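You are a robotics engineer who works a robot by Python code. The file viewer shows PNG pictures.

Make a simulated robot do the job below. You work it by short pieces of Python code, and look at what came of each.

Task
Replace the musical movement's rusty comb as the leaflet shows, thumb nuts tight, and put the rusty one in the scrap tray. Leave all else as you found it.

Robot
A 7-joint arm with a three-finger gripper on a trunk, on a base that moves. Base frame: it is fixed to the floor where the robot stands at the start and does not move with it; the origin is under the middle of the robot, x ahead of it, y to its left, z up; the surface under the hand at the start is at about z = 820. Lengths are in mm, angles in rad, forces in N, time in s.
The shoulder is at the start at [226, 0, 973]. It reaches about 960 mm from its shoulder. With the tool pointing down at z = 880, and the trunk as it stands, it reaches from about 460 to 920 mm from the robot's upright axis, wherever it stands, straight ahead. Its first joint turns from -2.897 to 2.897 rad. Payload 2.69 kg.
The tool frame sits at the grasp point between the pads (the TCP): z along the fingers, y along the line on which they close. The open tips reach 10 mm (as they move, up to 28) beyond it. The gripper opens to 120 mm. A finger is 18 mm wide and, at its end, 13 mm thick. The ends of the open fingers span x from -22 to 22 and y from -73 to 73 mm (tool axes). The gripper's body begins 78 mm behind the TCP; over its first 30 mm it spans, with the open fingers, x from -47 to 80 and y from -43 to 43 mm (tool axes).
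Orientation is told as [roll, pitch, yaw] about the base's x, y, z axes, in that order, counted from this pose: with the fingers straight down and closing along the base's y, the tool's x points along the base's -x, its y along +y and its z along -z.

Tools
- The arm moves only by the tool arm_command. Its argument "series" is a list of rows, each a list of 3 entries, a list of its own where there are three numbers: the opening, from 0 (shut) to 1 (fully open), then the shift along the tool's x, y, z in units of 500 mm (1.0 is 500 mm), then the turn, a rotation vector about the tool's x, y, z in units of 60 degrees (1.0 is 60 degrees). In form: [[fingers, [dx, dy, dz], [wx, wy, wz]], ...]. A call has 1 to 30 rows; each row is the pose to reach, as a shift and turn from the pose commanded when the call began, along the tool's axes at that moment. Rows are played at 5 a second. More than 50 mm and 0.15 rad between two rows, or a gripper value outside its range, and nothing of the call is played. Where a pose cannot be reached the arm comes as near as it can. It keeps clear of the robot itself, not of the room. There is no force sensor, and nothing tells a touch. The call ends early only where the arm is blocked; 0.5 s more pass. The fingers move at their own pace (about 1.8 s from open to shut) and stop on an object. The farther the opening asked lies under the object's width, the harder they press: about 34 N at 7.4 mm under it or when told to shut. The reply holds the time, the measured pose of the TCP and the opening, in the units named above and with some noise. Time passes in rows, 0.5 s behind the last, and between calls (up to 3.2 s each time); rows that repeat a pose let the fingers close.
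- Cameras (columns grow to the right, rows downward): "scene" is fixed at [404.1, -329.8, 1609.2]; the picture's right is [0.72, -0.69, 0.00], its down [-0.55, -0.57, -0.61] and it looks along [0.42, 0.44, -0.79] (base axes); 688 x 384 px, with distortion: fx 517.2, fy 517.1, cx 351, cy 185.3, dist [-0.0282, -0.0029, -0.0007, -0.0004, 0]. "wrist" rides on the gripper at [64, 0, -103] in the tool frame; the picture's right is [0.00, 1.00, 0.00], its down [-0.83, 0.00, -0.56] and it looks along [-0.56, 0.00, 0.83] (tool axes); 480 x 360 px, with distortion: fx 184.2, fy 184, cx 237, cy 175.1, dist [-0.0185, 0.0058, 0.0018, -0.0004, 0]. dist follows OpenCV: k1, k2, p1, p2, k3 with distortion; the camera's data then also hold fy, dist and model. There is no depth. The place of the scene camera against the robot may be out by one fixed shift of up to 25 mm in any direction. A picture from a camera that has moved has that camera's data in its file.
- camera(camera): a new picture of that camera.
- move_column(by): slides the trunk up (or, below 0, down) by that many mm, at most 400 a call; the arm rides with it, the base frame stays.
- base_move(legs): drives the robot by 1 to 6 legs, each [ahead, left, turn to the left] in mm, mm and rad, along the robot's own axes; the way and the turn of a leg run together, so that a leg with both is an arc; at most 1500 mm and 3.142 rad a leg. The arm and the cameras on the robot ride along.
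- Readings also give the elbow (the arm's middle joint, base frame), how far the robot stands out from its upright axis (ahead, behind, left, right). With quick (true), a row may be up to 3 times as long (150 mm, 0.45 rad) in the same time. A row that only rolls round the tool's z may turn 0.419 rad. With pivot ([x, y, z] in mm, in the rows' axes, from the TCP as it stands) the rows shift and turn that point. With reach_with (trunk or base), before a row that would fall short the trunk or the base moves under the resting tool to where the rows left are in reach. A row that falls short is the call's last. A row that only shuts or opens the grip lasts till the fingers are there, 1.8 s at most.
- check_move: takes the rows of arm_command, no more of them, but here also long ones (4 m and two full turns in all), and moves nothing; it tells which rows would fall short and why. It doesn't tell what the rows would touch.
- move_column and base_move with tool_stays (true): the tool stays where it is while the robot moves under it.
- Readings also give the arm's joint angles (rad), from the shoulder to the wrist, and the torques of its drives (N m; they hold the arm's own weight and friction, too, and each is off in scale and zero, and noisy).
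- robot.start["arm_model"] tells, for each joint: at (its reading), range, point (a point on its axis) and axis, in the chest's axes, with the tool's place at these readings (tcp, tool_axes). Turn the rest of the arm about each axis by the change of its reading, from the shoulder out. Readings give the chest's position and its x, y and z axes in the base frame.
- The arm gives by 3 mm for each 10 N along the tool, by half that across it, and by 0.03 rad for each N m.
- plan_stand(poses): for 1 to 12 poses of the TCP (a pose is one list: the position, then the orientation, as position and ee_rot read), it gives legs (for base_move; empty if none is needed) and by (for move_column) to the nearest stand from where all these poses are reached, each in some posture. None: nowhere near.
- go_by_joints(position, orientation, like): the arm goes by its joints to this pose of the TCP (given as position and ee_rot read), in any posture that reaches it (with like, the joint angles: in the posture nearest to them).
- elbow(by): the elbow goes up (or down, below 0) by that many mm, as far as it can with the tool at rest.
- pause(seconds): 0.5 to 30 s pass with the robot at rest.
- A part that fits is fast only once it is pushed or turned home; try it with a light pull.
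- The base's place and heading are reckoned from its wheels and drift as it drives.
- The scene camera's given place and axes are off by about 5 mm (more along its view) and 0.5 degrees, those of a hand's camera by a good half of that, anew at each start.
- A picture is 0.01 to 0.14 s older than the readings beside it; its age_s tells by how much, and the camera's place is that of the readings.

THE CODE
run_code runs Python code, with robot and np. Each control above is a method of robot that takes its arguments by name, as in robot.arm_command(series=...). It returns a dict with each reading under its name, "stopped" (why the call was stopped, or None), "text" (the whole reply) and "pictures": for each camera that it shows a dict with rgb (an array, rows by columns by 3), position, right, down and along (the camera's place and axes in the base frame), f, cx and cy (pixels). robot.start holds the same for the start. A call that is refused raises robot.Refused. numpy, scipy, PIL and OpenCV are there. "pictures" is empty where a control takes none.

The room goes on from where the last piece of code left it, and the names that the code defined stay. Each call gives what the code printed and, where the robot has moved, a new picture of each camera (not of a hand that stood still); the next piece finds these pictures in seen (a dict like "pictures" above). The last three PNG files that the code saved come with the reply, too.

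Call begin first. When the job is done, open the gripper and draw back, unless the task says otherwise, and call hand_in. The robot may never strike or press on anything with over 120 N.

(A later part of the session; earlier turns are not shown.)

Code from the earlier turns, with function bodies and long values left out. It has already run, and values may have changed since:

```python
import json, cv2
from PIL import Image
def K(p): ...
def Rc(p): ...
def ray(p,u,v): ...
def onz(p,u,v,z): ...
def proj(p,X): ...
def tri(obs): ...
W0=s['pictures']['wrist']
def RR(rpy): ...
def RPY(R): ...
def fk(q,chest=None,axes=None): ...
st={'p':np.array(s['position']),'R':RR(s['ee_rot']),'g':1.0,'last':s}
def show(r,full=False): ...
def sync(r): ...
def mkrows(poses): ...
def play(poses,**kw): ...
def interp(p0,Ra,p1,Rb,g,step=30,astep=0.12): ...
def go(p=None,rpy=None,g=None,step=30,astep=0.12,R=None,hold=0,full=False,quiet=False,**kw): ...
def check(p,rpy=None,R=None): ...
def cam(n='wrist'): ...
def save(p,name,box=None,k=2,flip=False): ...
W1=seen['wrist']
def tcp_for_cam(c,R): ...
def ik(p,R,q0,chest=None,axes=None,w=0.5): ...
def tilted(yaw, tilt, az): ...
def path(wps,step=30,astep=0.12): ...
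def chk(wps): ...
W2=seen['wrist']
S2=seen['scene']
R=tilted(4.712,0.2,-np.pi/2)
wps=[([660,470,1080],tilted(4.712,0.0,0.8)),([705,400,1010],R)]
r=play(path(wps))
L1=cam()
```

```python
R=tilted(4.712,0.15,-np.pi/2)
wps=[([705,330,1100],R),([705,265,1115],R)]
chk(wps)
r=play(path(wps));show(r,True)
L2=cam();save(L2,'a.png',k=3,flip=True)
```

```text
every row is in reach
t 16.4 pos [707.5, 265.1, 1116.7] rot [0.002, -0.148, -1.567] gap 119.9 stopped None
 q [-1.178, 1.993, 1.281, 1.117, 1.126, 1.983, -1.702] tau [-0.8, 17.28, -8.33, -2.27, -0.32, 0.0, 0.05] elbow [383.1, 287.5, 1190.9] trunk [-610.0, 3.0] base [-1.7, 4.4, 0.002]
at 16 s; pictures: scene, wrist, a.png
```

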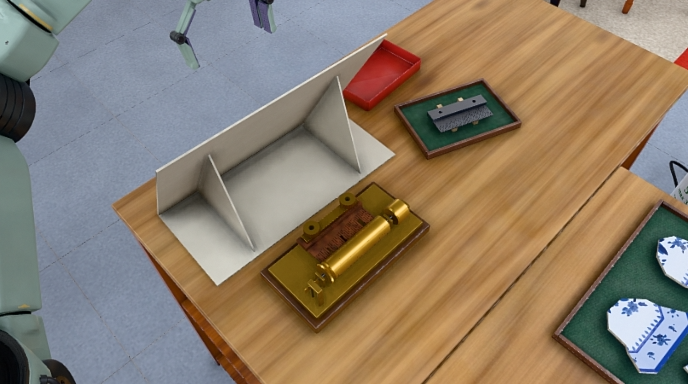

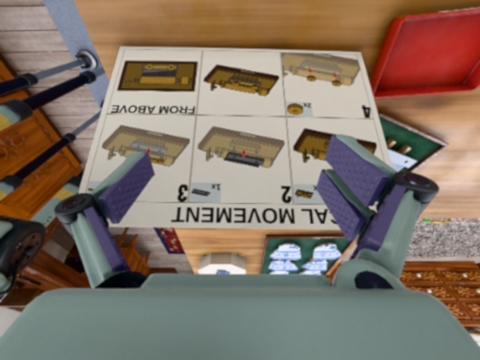

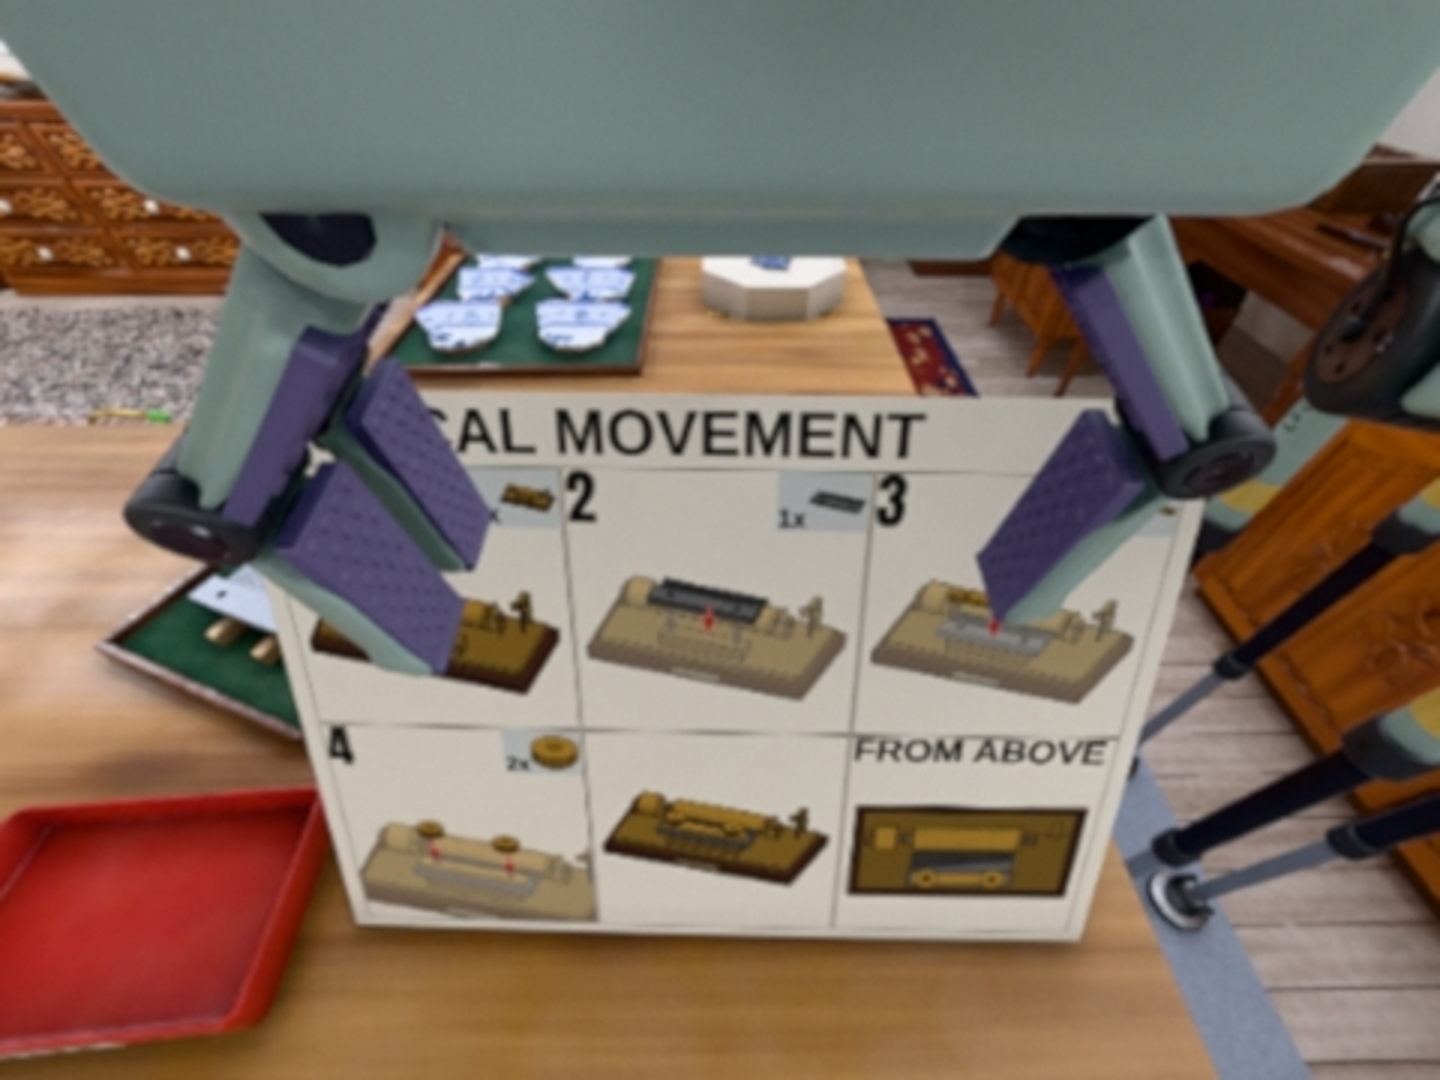

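```python
def fl(x,y): return (479.5-(x/3-0.33+0.0)-0.17, 359.5-(y/3-0.33)-0.17)
pts=[((1068,662),(1080,940)),((585,412),(582,729)),((842,415),(852,733)),((828,648),(834,927))]
P=[]
for a,b in pts:
    X,e=tri([(L1,*fl(*a)),(L2,*fl(*b))]);print(X,e);P.append(X)
```

```text
[507.16 297.5  828.24] [array([-0.2,  0. ]), array([0.2, 0.1])]
[780.61 225.51 946.4 ] [array([0.2, 0. ]), array([-0.3,  0. ])]
[646.8  226.6  946.38] [array([0., 0.]), array([-0.1,  0. ])]
[647.3  292.3  833.56] [array([0.1, 0. ]), array([-0.2,  0. ])]
at 16 s; pictures: none, as the robot has not moved
```

```python
Pn=np.array([0,.856,.517]);Pu=np.array([0,-.517,.856]);P0=np.array([0,297.5,828.])
def rect(p,x0,x1,s0,s1,k=5):
    xs=np.arange(x1,x0,-1/k);ss=np.arange(s1,s0,-1/k)
    X=P0+xs[None,:,None]*np.array([1.,0,0])+ss[:,None,None]*Pu
    uv=proj(p,X.reshape(-1,3)).reshape(len(ss),len(xs),2).astype(np.float32)
    return cv2.remap(p['rgb'],uv[...,0],uv[...,1],cv2.INTER_CUBIC)
R=tilted(4.712,0.1,-np.pi/2)
LL={}
for n,(x,sv) in dict(c3=(590,235),c2=(715,235),c4=(790,110),c6=(590,100)).items():
    p=P0+[x,0,0]+sv*Pu+55*Pn
    if n=='c4': 
        chk([(p,R)])
    r=go(p,R=R,full=True,hold=2);LL[n]=cam()
Image.fromarray(np.hstack([rect(LL['c2'],645,785,140,280),rect(LL['c3'],505,645,140,280)])).save('a.png')
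Image.fromarray(np.hstack([rect(LL['c4'],645,925,0,140)])).save('b.png')
Image.fromarray(np.hstack([rect(LL['c6'],505,785,0,140)])).save('c.png')
```

```text
t 17.8 pos [590.4, 222.1, 1057.2] rot [0.0, -0.098, -1.566] gap 119.9 stopped None
 q [-1.56, 1.913, 1.157, 1.778, 1.035, 1.84, -1.962] tau [-1.11, 13.47, -9.26, -3.52, -0.25, -0.01, 0.05] elbow [260.7, 334.9, 1168.6] trunk [-610.0, 3.0] base [-1.7, 4.4, 0.002]
t 19.4 pos [713.2, 223.1, 1058.3] rot [-0.003, -0.101, -1.567] gap 119.9 stopped None
 q [-1.204, 1.951, 1.332, 1.353, 1.133, 1.847, -1.848] tau [-1.45, 17.07, -9.4, -2.23, -0.06, -0.18, -0.02] elbow [376.7, 299.7, 1176.1] trunk [-610.0, 3.0] base [-1.7, 4.4, 0.002]
every row is in reach
t 20.9 pos [791.1, 286.8, 949.7] rot [-0.003, -0.101, -1.567] gap 119.9 stopped None
 q [-1.028, 1.799, 1.51, 1.025, 1.304, 1.74, -1.609] tau [-1.53, 21.05, -8.92, -1.35, -0.11, -0.14, -0.04] elbow [438.5, 282.8, 1114.6] trunk [-610.0, 3.0] base [-1.7, 4.4, 0.002]
t 22.9 pos [591.2, 291.5, 941.7] rot [0.001, -0.099, -1.567] gap 119.9 stopped None
 q [-1.639, 1.768, 1.365, 1.801, 1.23, 1.702, -1.789] tau [-0.56, 15.26, -9.91, -2.29, -0.26, -0.02, 0.05] elbow [237.6, 355.0, 1113.1] trunk [-610.0, 3.0] base [-1.7, 4.4, 0.002]
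at 23 s; pictures: scene, wrist, a.png, b.png, c.png
```

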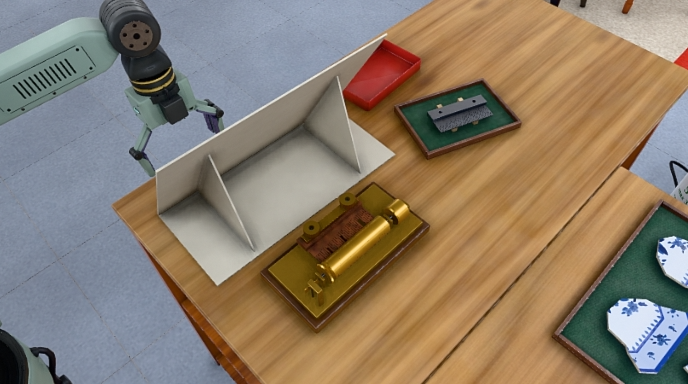

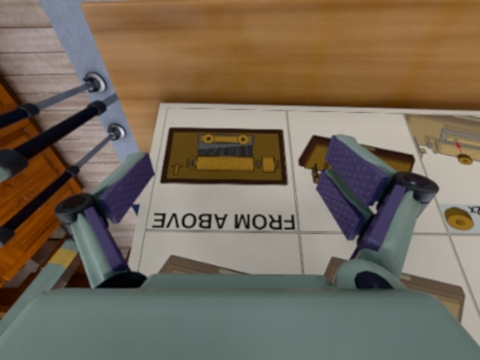

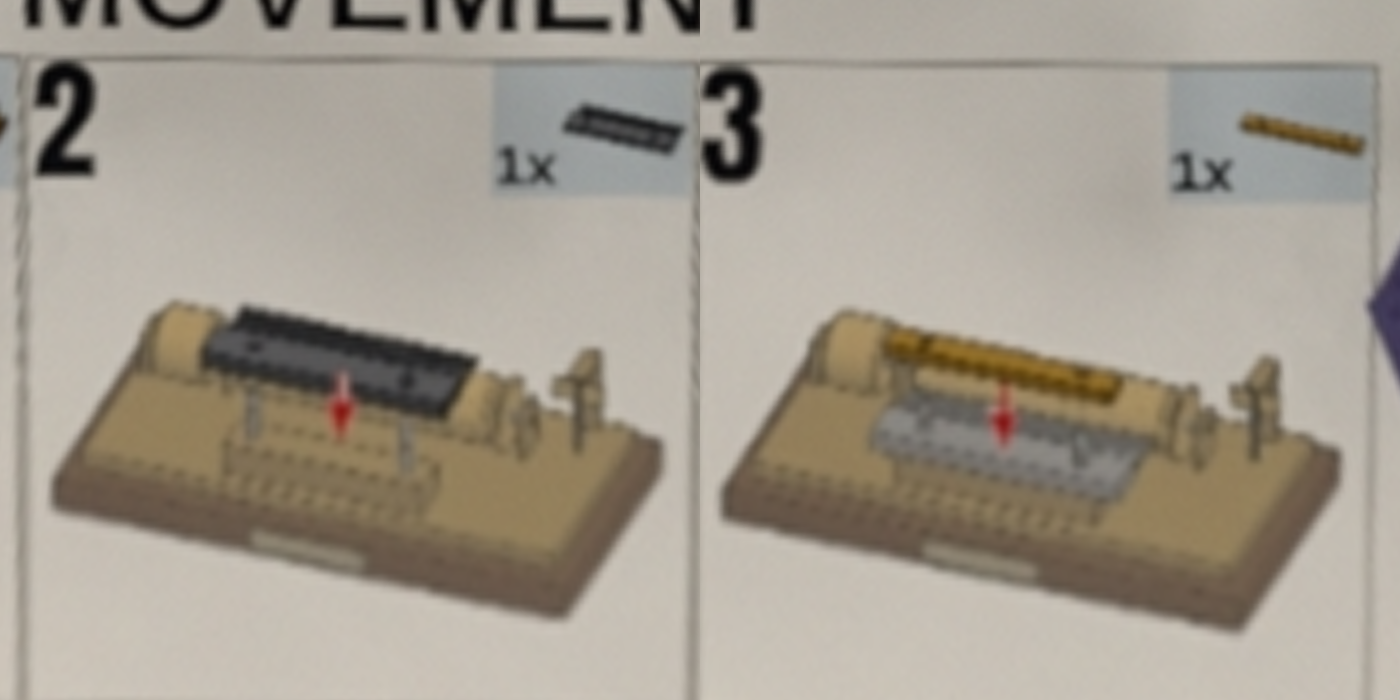

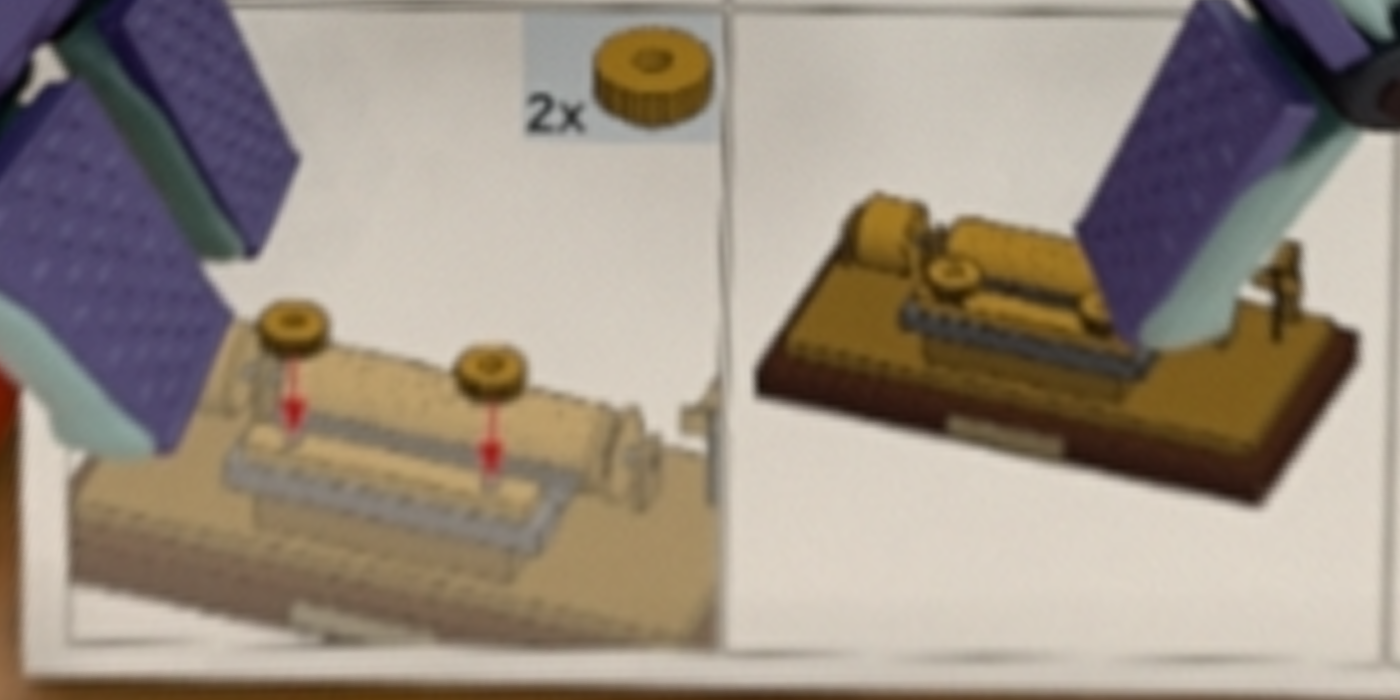

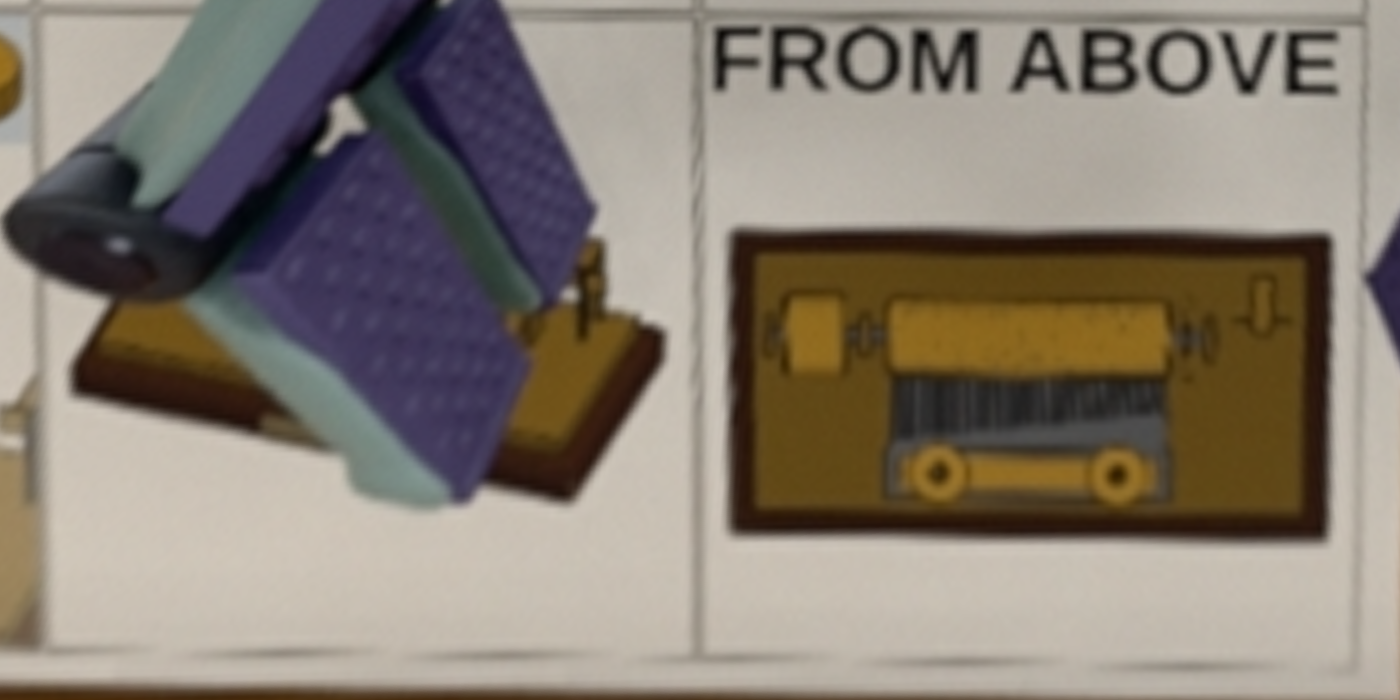

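```python
R=tilted(4.712,0.05,-np.pi/2)
r=go(P0+[700,0,0]+200*Pu+90*Pn,R=R)
p=P0+[810,0,0]+235*Pu+60*Pn
chk([(p,R)])
r=go(p,R=R,full=True,hold=2);LL['c1']=cam()
save(LL['c1'],'a.png',k=3,flip=True)
Image.fromarray(rect(LL['c1'],700,935,130,315,4)).save('b.png')
```

```text
t 24.5 pos [698.1, 268.9, 1045.5] rot [-0.002, -0.053, -1.569] gap 119.9 stopped None
every row is in reach
t 26.0 pos [806.1, 226.1, 1060.8] rot [0.002, -0.052, -1.568] gap 119.9 stopped None
 q [-0.871, 1.963, 1.473, 0.892, 1.264, 1.88, -1.669] tau [-1.72, 20.76, -7.74, -1.83, -0.07, -0.15, -0.02] elbow [467.1, 231.8, 1175.0] trunk [-610.0, 3.0] base [-1.7, 4.4, 0.002]
at 26 s; pictures: scene, wrist, a.png, b.png
```

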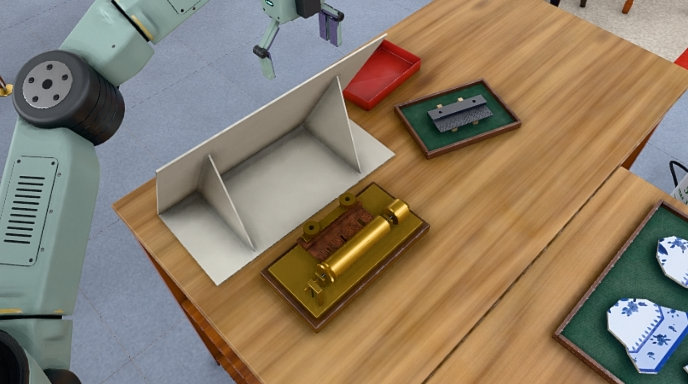

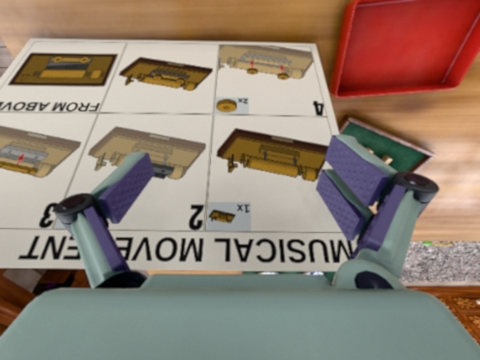

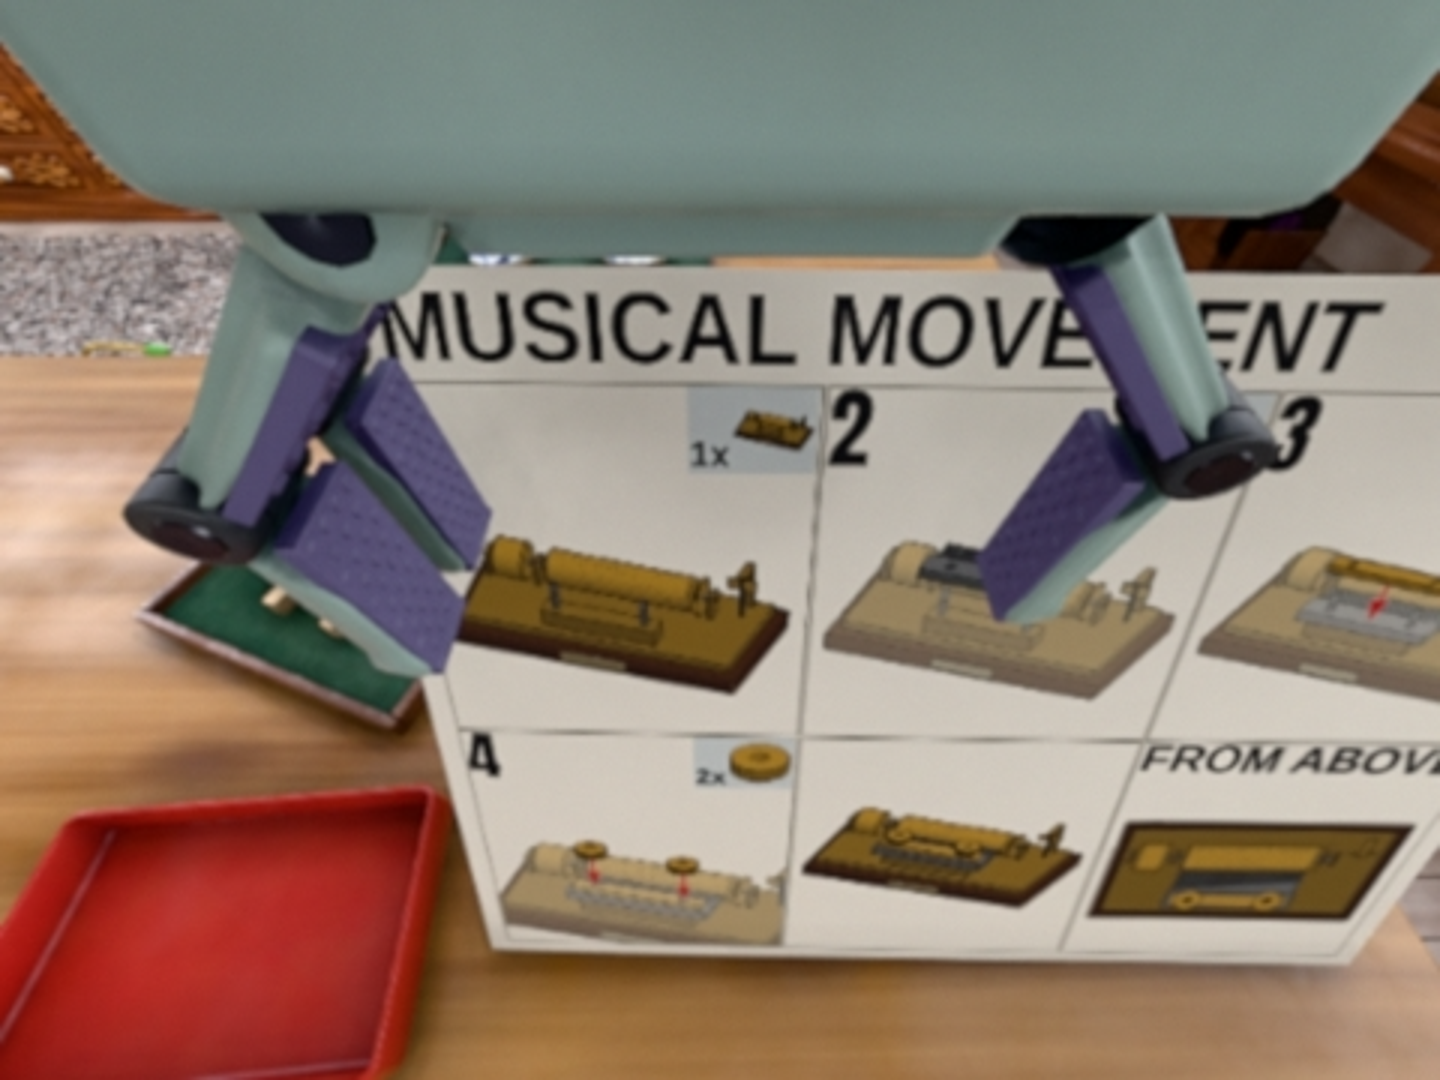

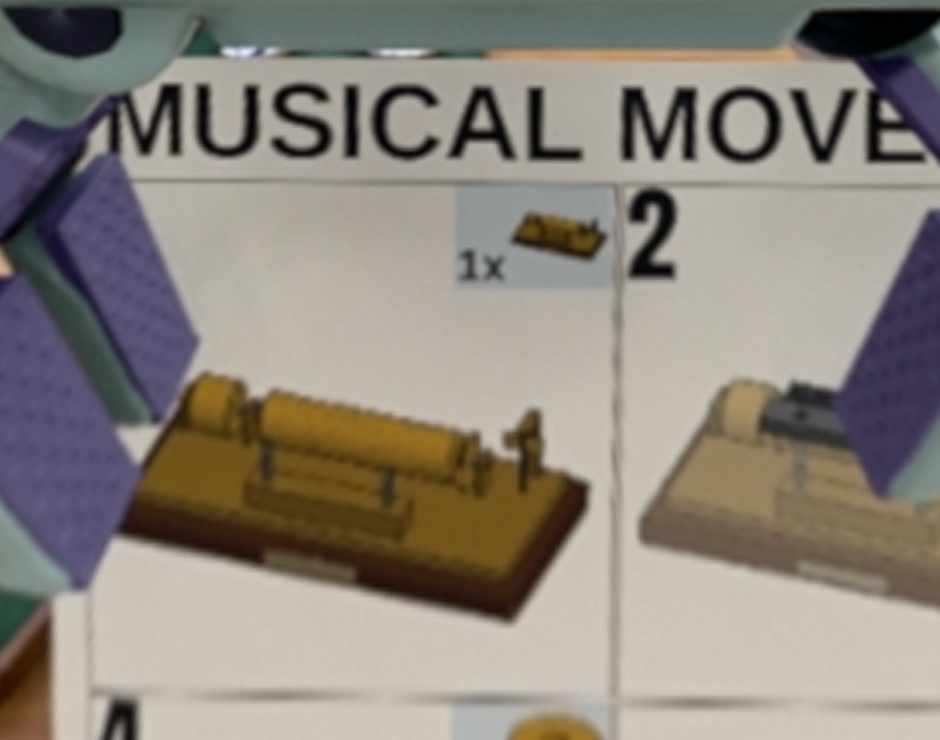

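```python
wps=[([680,290,1110],tilted(4.712,0.05,0.6)),([620,280,1185],tilted(4.4,0.35,0.6)),([600,150,1190],tilted(3.8,0.4,0.4)),([600,-40,1190],tilted(3.14,0.35,0))]
chk(wps)
for w in wps:
    r=play(path([w]));show(r,True)
```

```text
every row is in reach
t 27.7 pos [680.5, 290.7, 1111.2] rot [0.045, 0.028, -1.569] gap 119.9 stopped None
 q [-1.319, 2.025, 1.267, 1.321, 1.211, 1.906, -1.707] tau [-0.68, 16.71, -8.51, -3.27, -0.01, -0.05, 0.02] elbow [340.5, 300.5, 1200.6] trunk [-610.0, 3.0] base [-1.7, 4.4, 0.002]
t 28.9 pos [620.6, 279.3, 1189.0] rot [0.222, 0.277, -1.856] gap 119.9 stopped None
 q [-1.492, 1.96, 0.89, 1.606, 1.384, 1.963, -1.513] tau [-1.48, 14.06, -8.63, -3.37, 0.26, -0.34, 0.0] elbow [280.8, 323.6, 1191.6] trunk [-610.0, 3.0] base [-1.7, 4.4, 0.002]
t 30.5 pos [598.8, 152.3, 1190.5] rot [0.107, 0.388, -2.464] gap 119.9 stopped None
 q [-1.431, 1.977, 0.761, 1.862, 1.244, 1.948, -1.295] tau [-0.76, 11.18, -7.46, -4.48, 0.35, -0.29, 0.0] elbow [294.9, 312.4, 1200.2] trunk [-610.0, 3.0] base [-1.7, 4.4, 0.002]
t 32.3 pos [599.0, -40.4, 1190.4] rot [-0.001, 0.352, 3.14] gap 119.9 stopped None
 q [-1.059, 2.093, 0.787, 1.887, 1.096, 1.874, -1.112] tau [-1.6, 9.53, -7.14, -5.2, 0.5, -0.38, -0.04] elbow [393.8, 247.6, 1233.2] trunk [-610.0, 3.0] base [-1.7, 4.4, 0.002]
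at 32 s; pictures: scene, wrist
```

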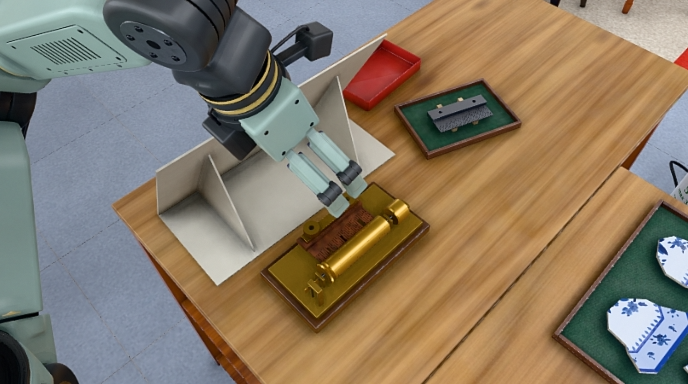

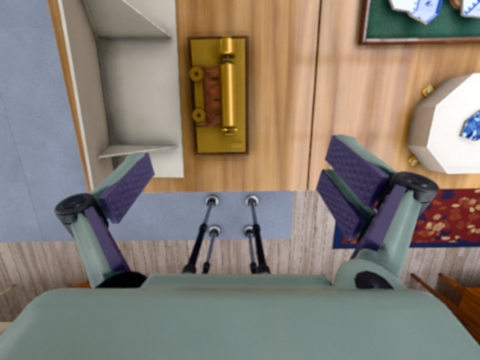

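```python
def segdist(a,b,c,d):
    t=np.linspace(0,1,40)[:,None]
    A=a+(b-a)*t;B=c+(d-c)*t
    return np.linalg.norm(A[:,None]-B[None],axis=2).min()
E0,E1=np.array([502,137,1093.]),np.array([925,137,1093.])
for by in (-250,-300,-350):
    for x in (655,740):
        q,e,P=ik(np.array([x,45,885.]),RR([0,0,0]),np.array([-1.5,1.9,1.2,1.7,1.1,1.7,1.5]),chest=np.array([126,by,1034.]))
        print(by,x,q,round(e,1),P[3],round(segdist(P[3],P[5],E0,E1)))
r=robot.base_move(legs=[[0,-300,0]]);print(r['text']);sync(r)
```

```text
-250 655 [-1.46  1.7   1.47  1.7   1.43  1.65  2.89] 0.0 [ 299.33  100.54 1085.3 ] 68
-250 740 [-1.22  1.71  1.51  1.39  1.44  1.65  2.97] 0.0 [ 380.97   72.66 1086.6 ] 74
-300 655 [-1.46  1.57  1.35  1.59  1.57  1.79  3.  ] 3.3 [ 301.54   53.73 1041.67] 90
-300 740 [-1.24  1.63  1.42  1.33  1.57  1.72  3.  ] 19.7 [ 374.92   28.61 1060.95] 108
-350 655 [-1.48  1.62  1.4   1.54  1.57  1.73  3.  ] 33.3 [ 292.8     4.89 1055.91] 124
-350 740 [-1.28  1.66  1.47  1.31  1.57  1.66  3.  ] 48.1 [ 363.11  -17.17 1070.28] 135
time_s: 35.1
position: [597.4, -350.4, 1190.2]
ee_rot: [-0.001, 0.352, 3.134]
finger_gap: 119.9
joint angles: [-1.059, 2.094, 0.787, 1.885, 1.094, 1.876, -1.112]
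joint torques: [-1.56, 9.44, -6.95, -5.34, 0.42, -0.28, -0.01]
elbow: [393.9, -60.8, 1235.3]
trunk travel left (down, up): [-610.0, 3.0]
robot x, y, heading: [-1.9, -304.8, -0.012]
stands out: [641.0, 306.0, 314.0, 306.0]
chest position: [122.9, -305.9, 1032.8]
chest axes: [[1.0, -0.0067, 0.0], [0.0067, 1.0, 0.0003], [0.0, -0.0003, 1.0]]
at 35 s; pictures: scene, wrist
```

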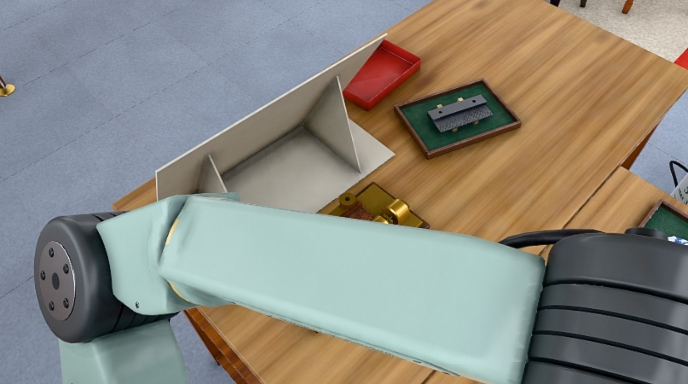

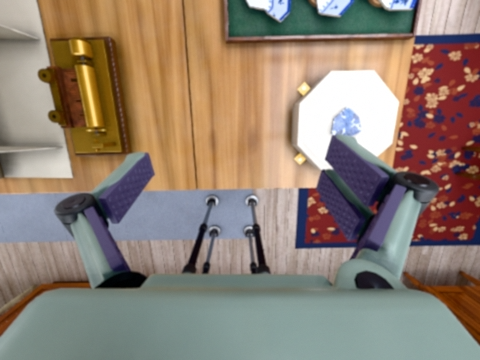

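```python
def clear():
    L=st['last'];P,_=fk(L['joint angles'],np.array(L['chest position']),L['chest axes'])
    print('  clearance to stand edge: forearm',round(segdist(P[3],P[5],E0,E1)),'upper',round(segdist(P[1],P[3],E0,E1)),'wrist',round(segdist(P[5],P[7],E0,E1)),'elbow',P[3])
wps=[([680,-200,1050],RR([0,0,np.pi])),([680,-60,1000],RR([0,0,np.pi]))]
chk(wps)
for w in wps:
    r=play(path([w]));show(r,True);clear()
V=[cam()];save(V[-1],'a.png',k=3)
```

```text
every row is in reach
t 37.1 pos [678.4, -200.5, 1052.4] rot [0.002, -0.004, -3.139] gap 119.9 stopped None
 q [-1.154, 1.922, 1.211, 1.684, 1.161, 1.866, -0.667] tau [-1.7, 14.46, -9.64, -3.07, 0.0, -0.13, -0.03] elbow [394.5, -14.7, 1170.8] trunk [-610.0, 3.0] base [-1.9, -304.4, -0.012]
  clearance to stand edge: forearm 204 upper 204 wrist 337 elbow [ 391.51  -16.01 1170.01]
t 38.7 pos [683.6, -57.6, 998.8] rot [0.0, 0.002, -3.138] gap 119.9 stopped None
 q [-1.33, 1.852, 1.326, 1.571, 1.281, 1.805, -0.319] tau [-0.91, 16.34, -10.01, -2.01, -0.02, -0.11, -0.03] elbow [341.9, 18.3, 1142.4] trunk [-610.0, 3.0] base [-1.9, -304.4, -0.012]
  clearance to stand edge: forearm 172 upper 206 wrist 195 elbow [ 341.6    17.92 1142.58]
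at 39 s; pictures: scene, wrist, a.png
```

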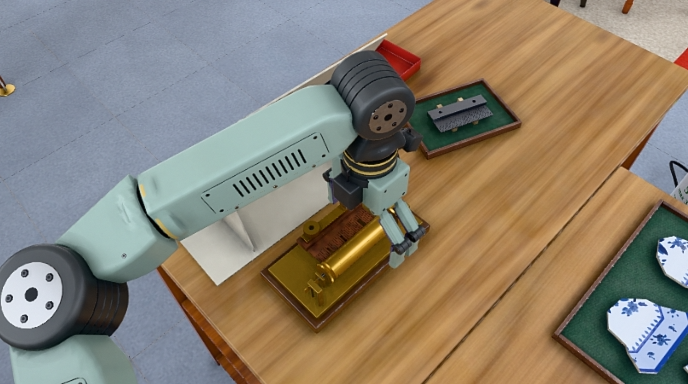

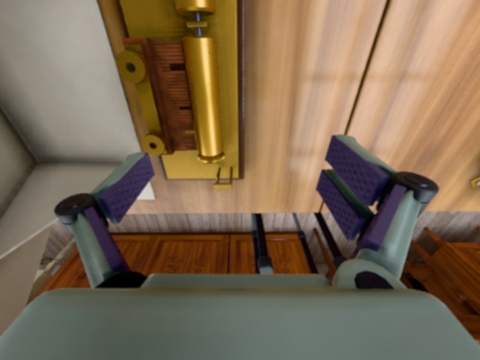

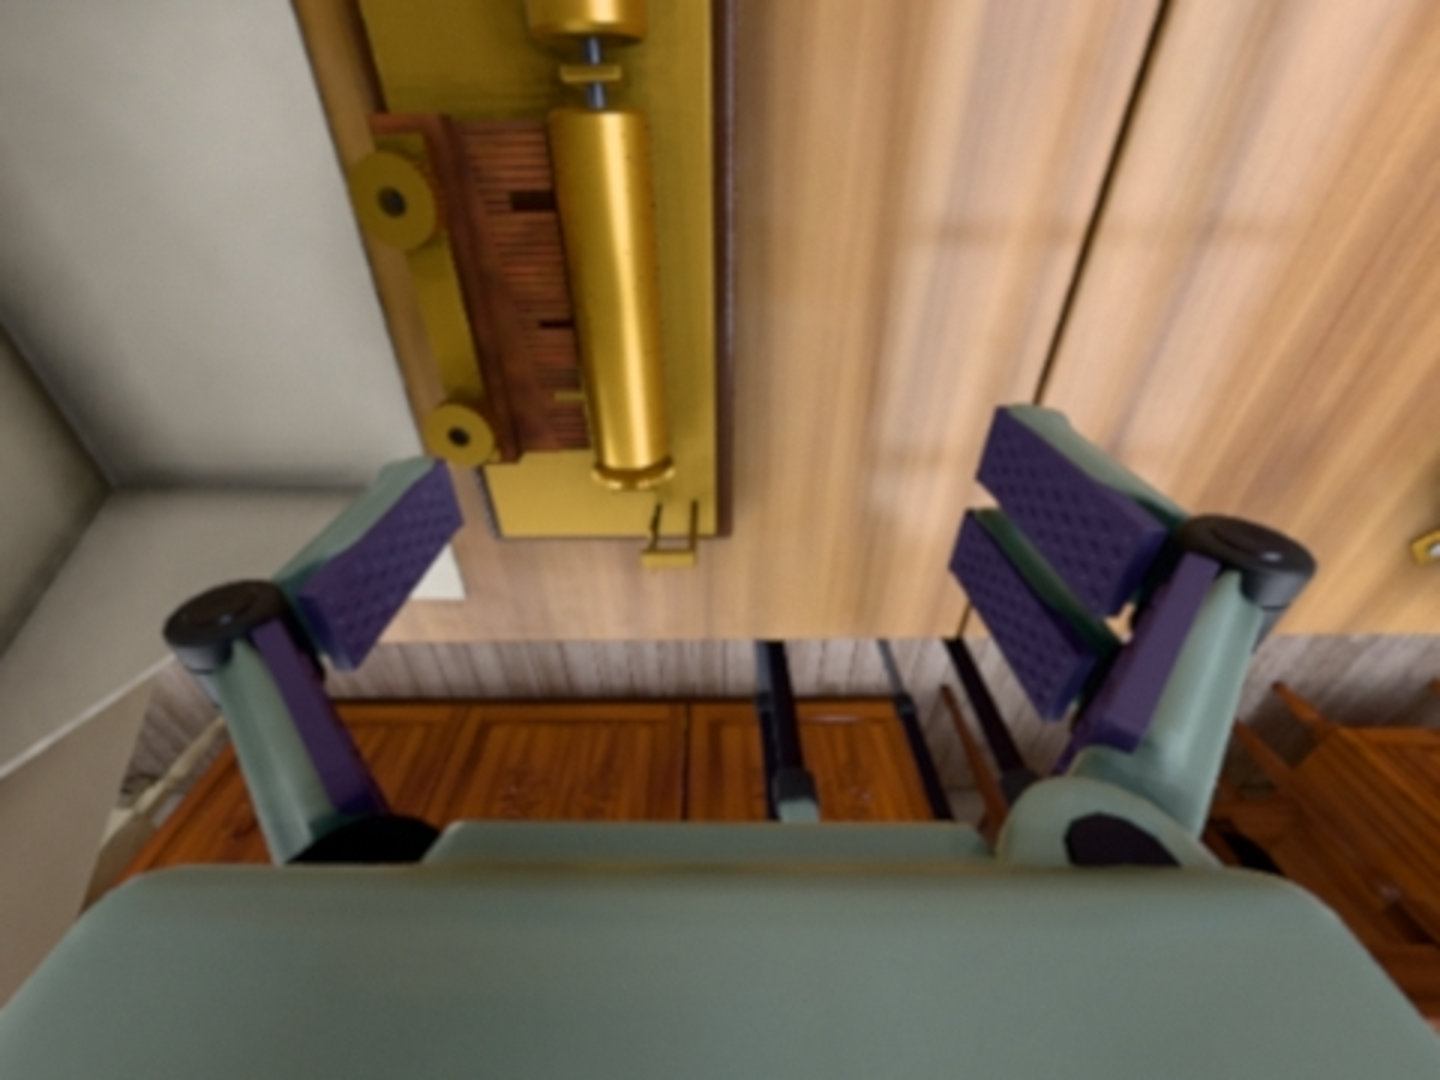

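```python
st['yaw']=np.pi
def goy(p=None,yaw=None,g=None,step=30,astep=0.14,hold=0,quiet=False,full=False):
    # tool-down move with unwrapped yaw
    p1=st['p'].copy() if p is None else np.array(p,float); y0=st['yaw']; y1=y0 if yaw is None else yaw
    g=st['g'] if g is None else g
    p0=st['p'].copy()
    n=max(1,int(np.ceil(max(np.linalg.norm(p1-p0)/step,abs(y1-y0)/astep))))
    ps=[(p0+(p1-p0)*k/n,RR([0,0,y0+(y1-y0)*k/n]),g) for k in range(1,n+1)]
    m=max(1,min(30,int(3.0/max(abs(y1-y0)/n,1e-6))))
    ps+=[ps[-1]]*hold
    for i in range(0,len(ps),m):
        r=play(ps[i:i+m])
        if r['stopped']: break
    if r['stopped']:
        ym=y0+(y1-y0)*min(1,(i+m/2)/n); st['yaw']=ym+((r['ee_rot'][2]-ym+np.pi)%(2*np.pi)-np.pi)
    else: st['yaw']=y1
    if not quiet: show(r,full)
    return r
def snap():
    r=robot.camera(camera='wrist');p=r['pictures']['wrist'];p['cmd']=(st['p'].copy(),st['R'].copy())
    p['meas']=(r.get('position'),r.get('ee_rot'));p['q']=r.get('joint angles');return p
V=[]
for p,y in [([680,20,975],np.pi),([720,20,960],np.pi),([700,20,960],np.pi/2+0.7),([700,30,960],np.pi/2),([700,10,960],0.5)]:
    r=goy(p,y,hold=3,full=True);clear();V.append(snap())
print(V[-1]['meas'],V[-1]['position'])
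print(robot.camera(camera='wrist')['text'])
save(V[1],'a.png',k=3);save(V[3],'b.png',k=3);save(V[4],'c.png',k=3)
```

```text
t 40.0 pos [681.0, 22.3, 973.9] rot [0.0, 0.002, -3.138] gap 119.9 stopped None
 q [-1.37, 1.808, 1.379, 1.429, 1.358, 1.789, -0.115] tau [-1.51, 17.94, -9.95, -1.5, -0.04, -0.06, -0.01] elbow [329.4, 25.0, 1124.4] trunk [-610.0, 3.0] base [-1.9, -304.4, -0.012]
  clearance to stand edge: forearm 133 upper 207 wrist 115 elbow [ 329.88   27.15 1125.56]
t 41.1 pos [719.8, 20.6, 961.4] rot [0.0, 0.002, -3.138] gap 119.9 stopped None
 q [-1.26, 1.796, 1.422, 1.302, 1.391, 1.77, -0.087] tau [-1.69, 18.7, -9.87, -1.26, -0.04, -0.09, -0.04] elbow [366.3, 13.6, 1119.0] trunk [-610.0, 3.0] base [-1.9, -304.4, -0.012]
  clearance to stand edge: forearm 133 upper 184 wrist 117 elbow [ 366.57   14.77 1119.92]
t 43.2 pos [700.0, 20.4, 960.0] rot [0.001, 0.001, 2.27] gap 119.9 stopped None
 q [-1.325, 1.805, 1.419, 1.384, 1.363, 1.758, 0.768] tau [-1.32, 18.08, -9.78, -1.87, -0.11, 0.05, -0.03] elbow [344.7, 22.9, 1120.4] trunk [-610.0, 3.0] base [-1.9, -304.4, -0.012]
  clearance to stand edge: forearm 129 upper 196 wrist 116 elbow [ 345.27   22.86 1119.89]
t 45.1 pos [700.2, 29.8, 960.5] rot [-0.001, 0.002, 1.572] gap 119.9 stopped None
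 q [-1.319, 1.778, 1.391, 1.353, 1.4, 1.787, 1.489] tau [-1.3, 18.95, -9.76, -1.14, -0.06, 0.03, -0.04] elbow [346.6, 25.1, 1110.8] trunk [-610.0, 3.0] base [-1.9, -304.4, -0.012]
  clearance to stand edge: forearm 122 upper 192 wrist 106 elbow [ 347.61   24.17 1111.39]
t 47.4 pos [702.3, 10.4, 959.3] rot [-0.001, 0.0, 0.501] gap 119.9 stopped None
 q [-1.312, 1.78, 1.384, 1.401, 1.391, 1.785, 2.506] tau [-1.11, 17.7, -9.83, -1.71, -0.03, 0.04, -0.01] elbow [351.0, 22.0, 1112.6] trunk [-610.0, 3.0] base [-1.9, -304.4, -0.012]
  clearance to stand edge: forearm 130 upper 191 wrist 127 elbow [ 349.83   23.11 1111.93]
(None, None) [ 647.3  -20.5 1063.9]
taken
at 47 s; pictures: scene, wrist, a.png, b.png, c.png
```

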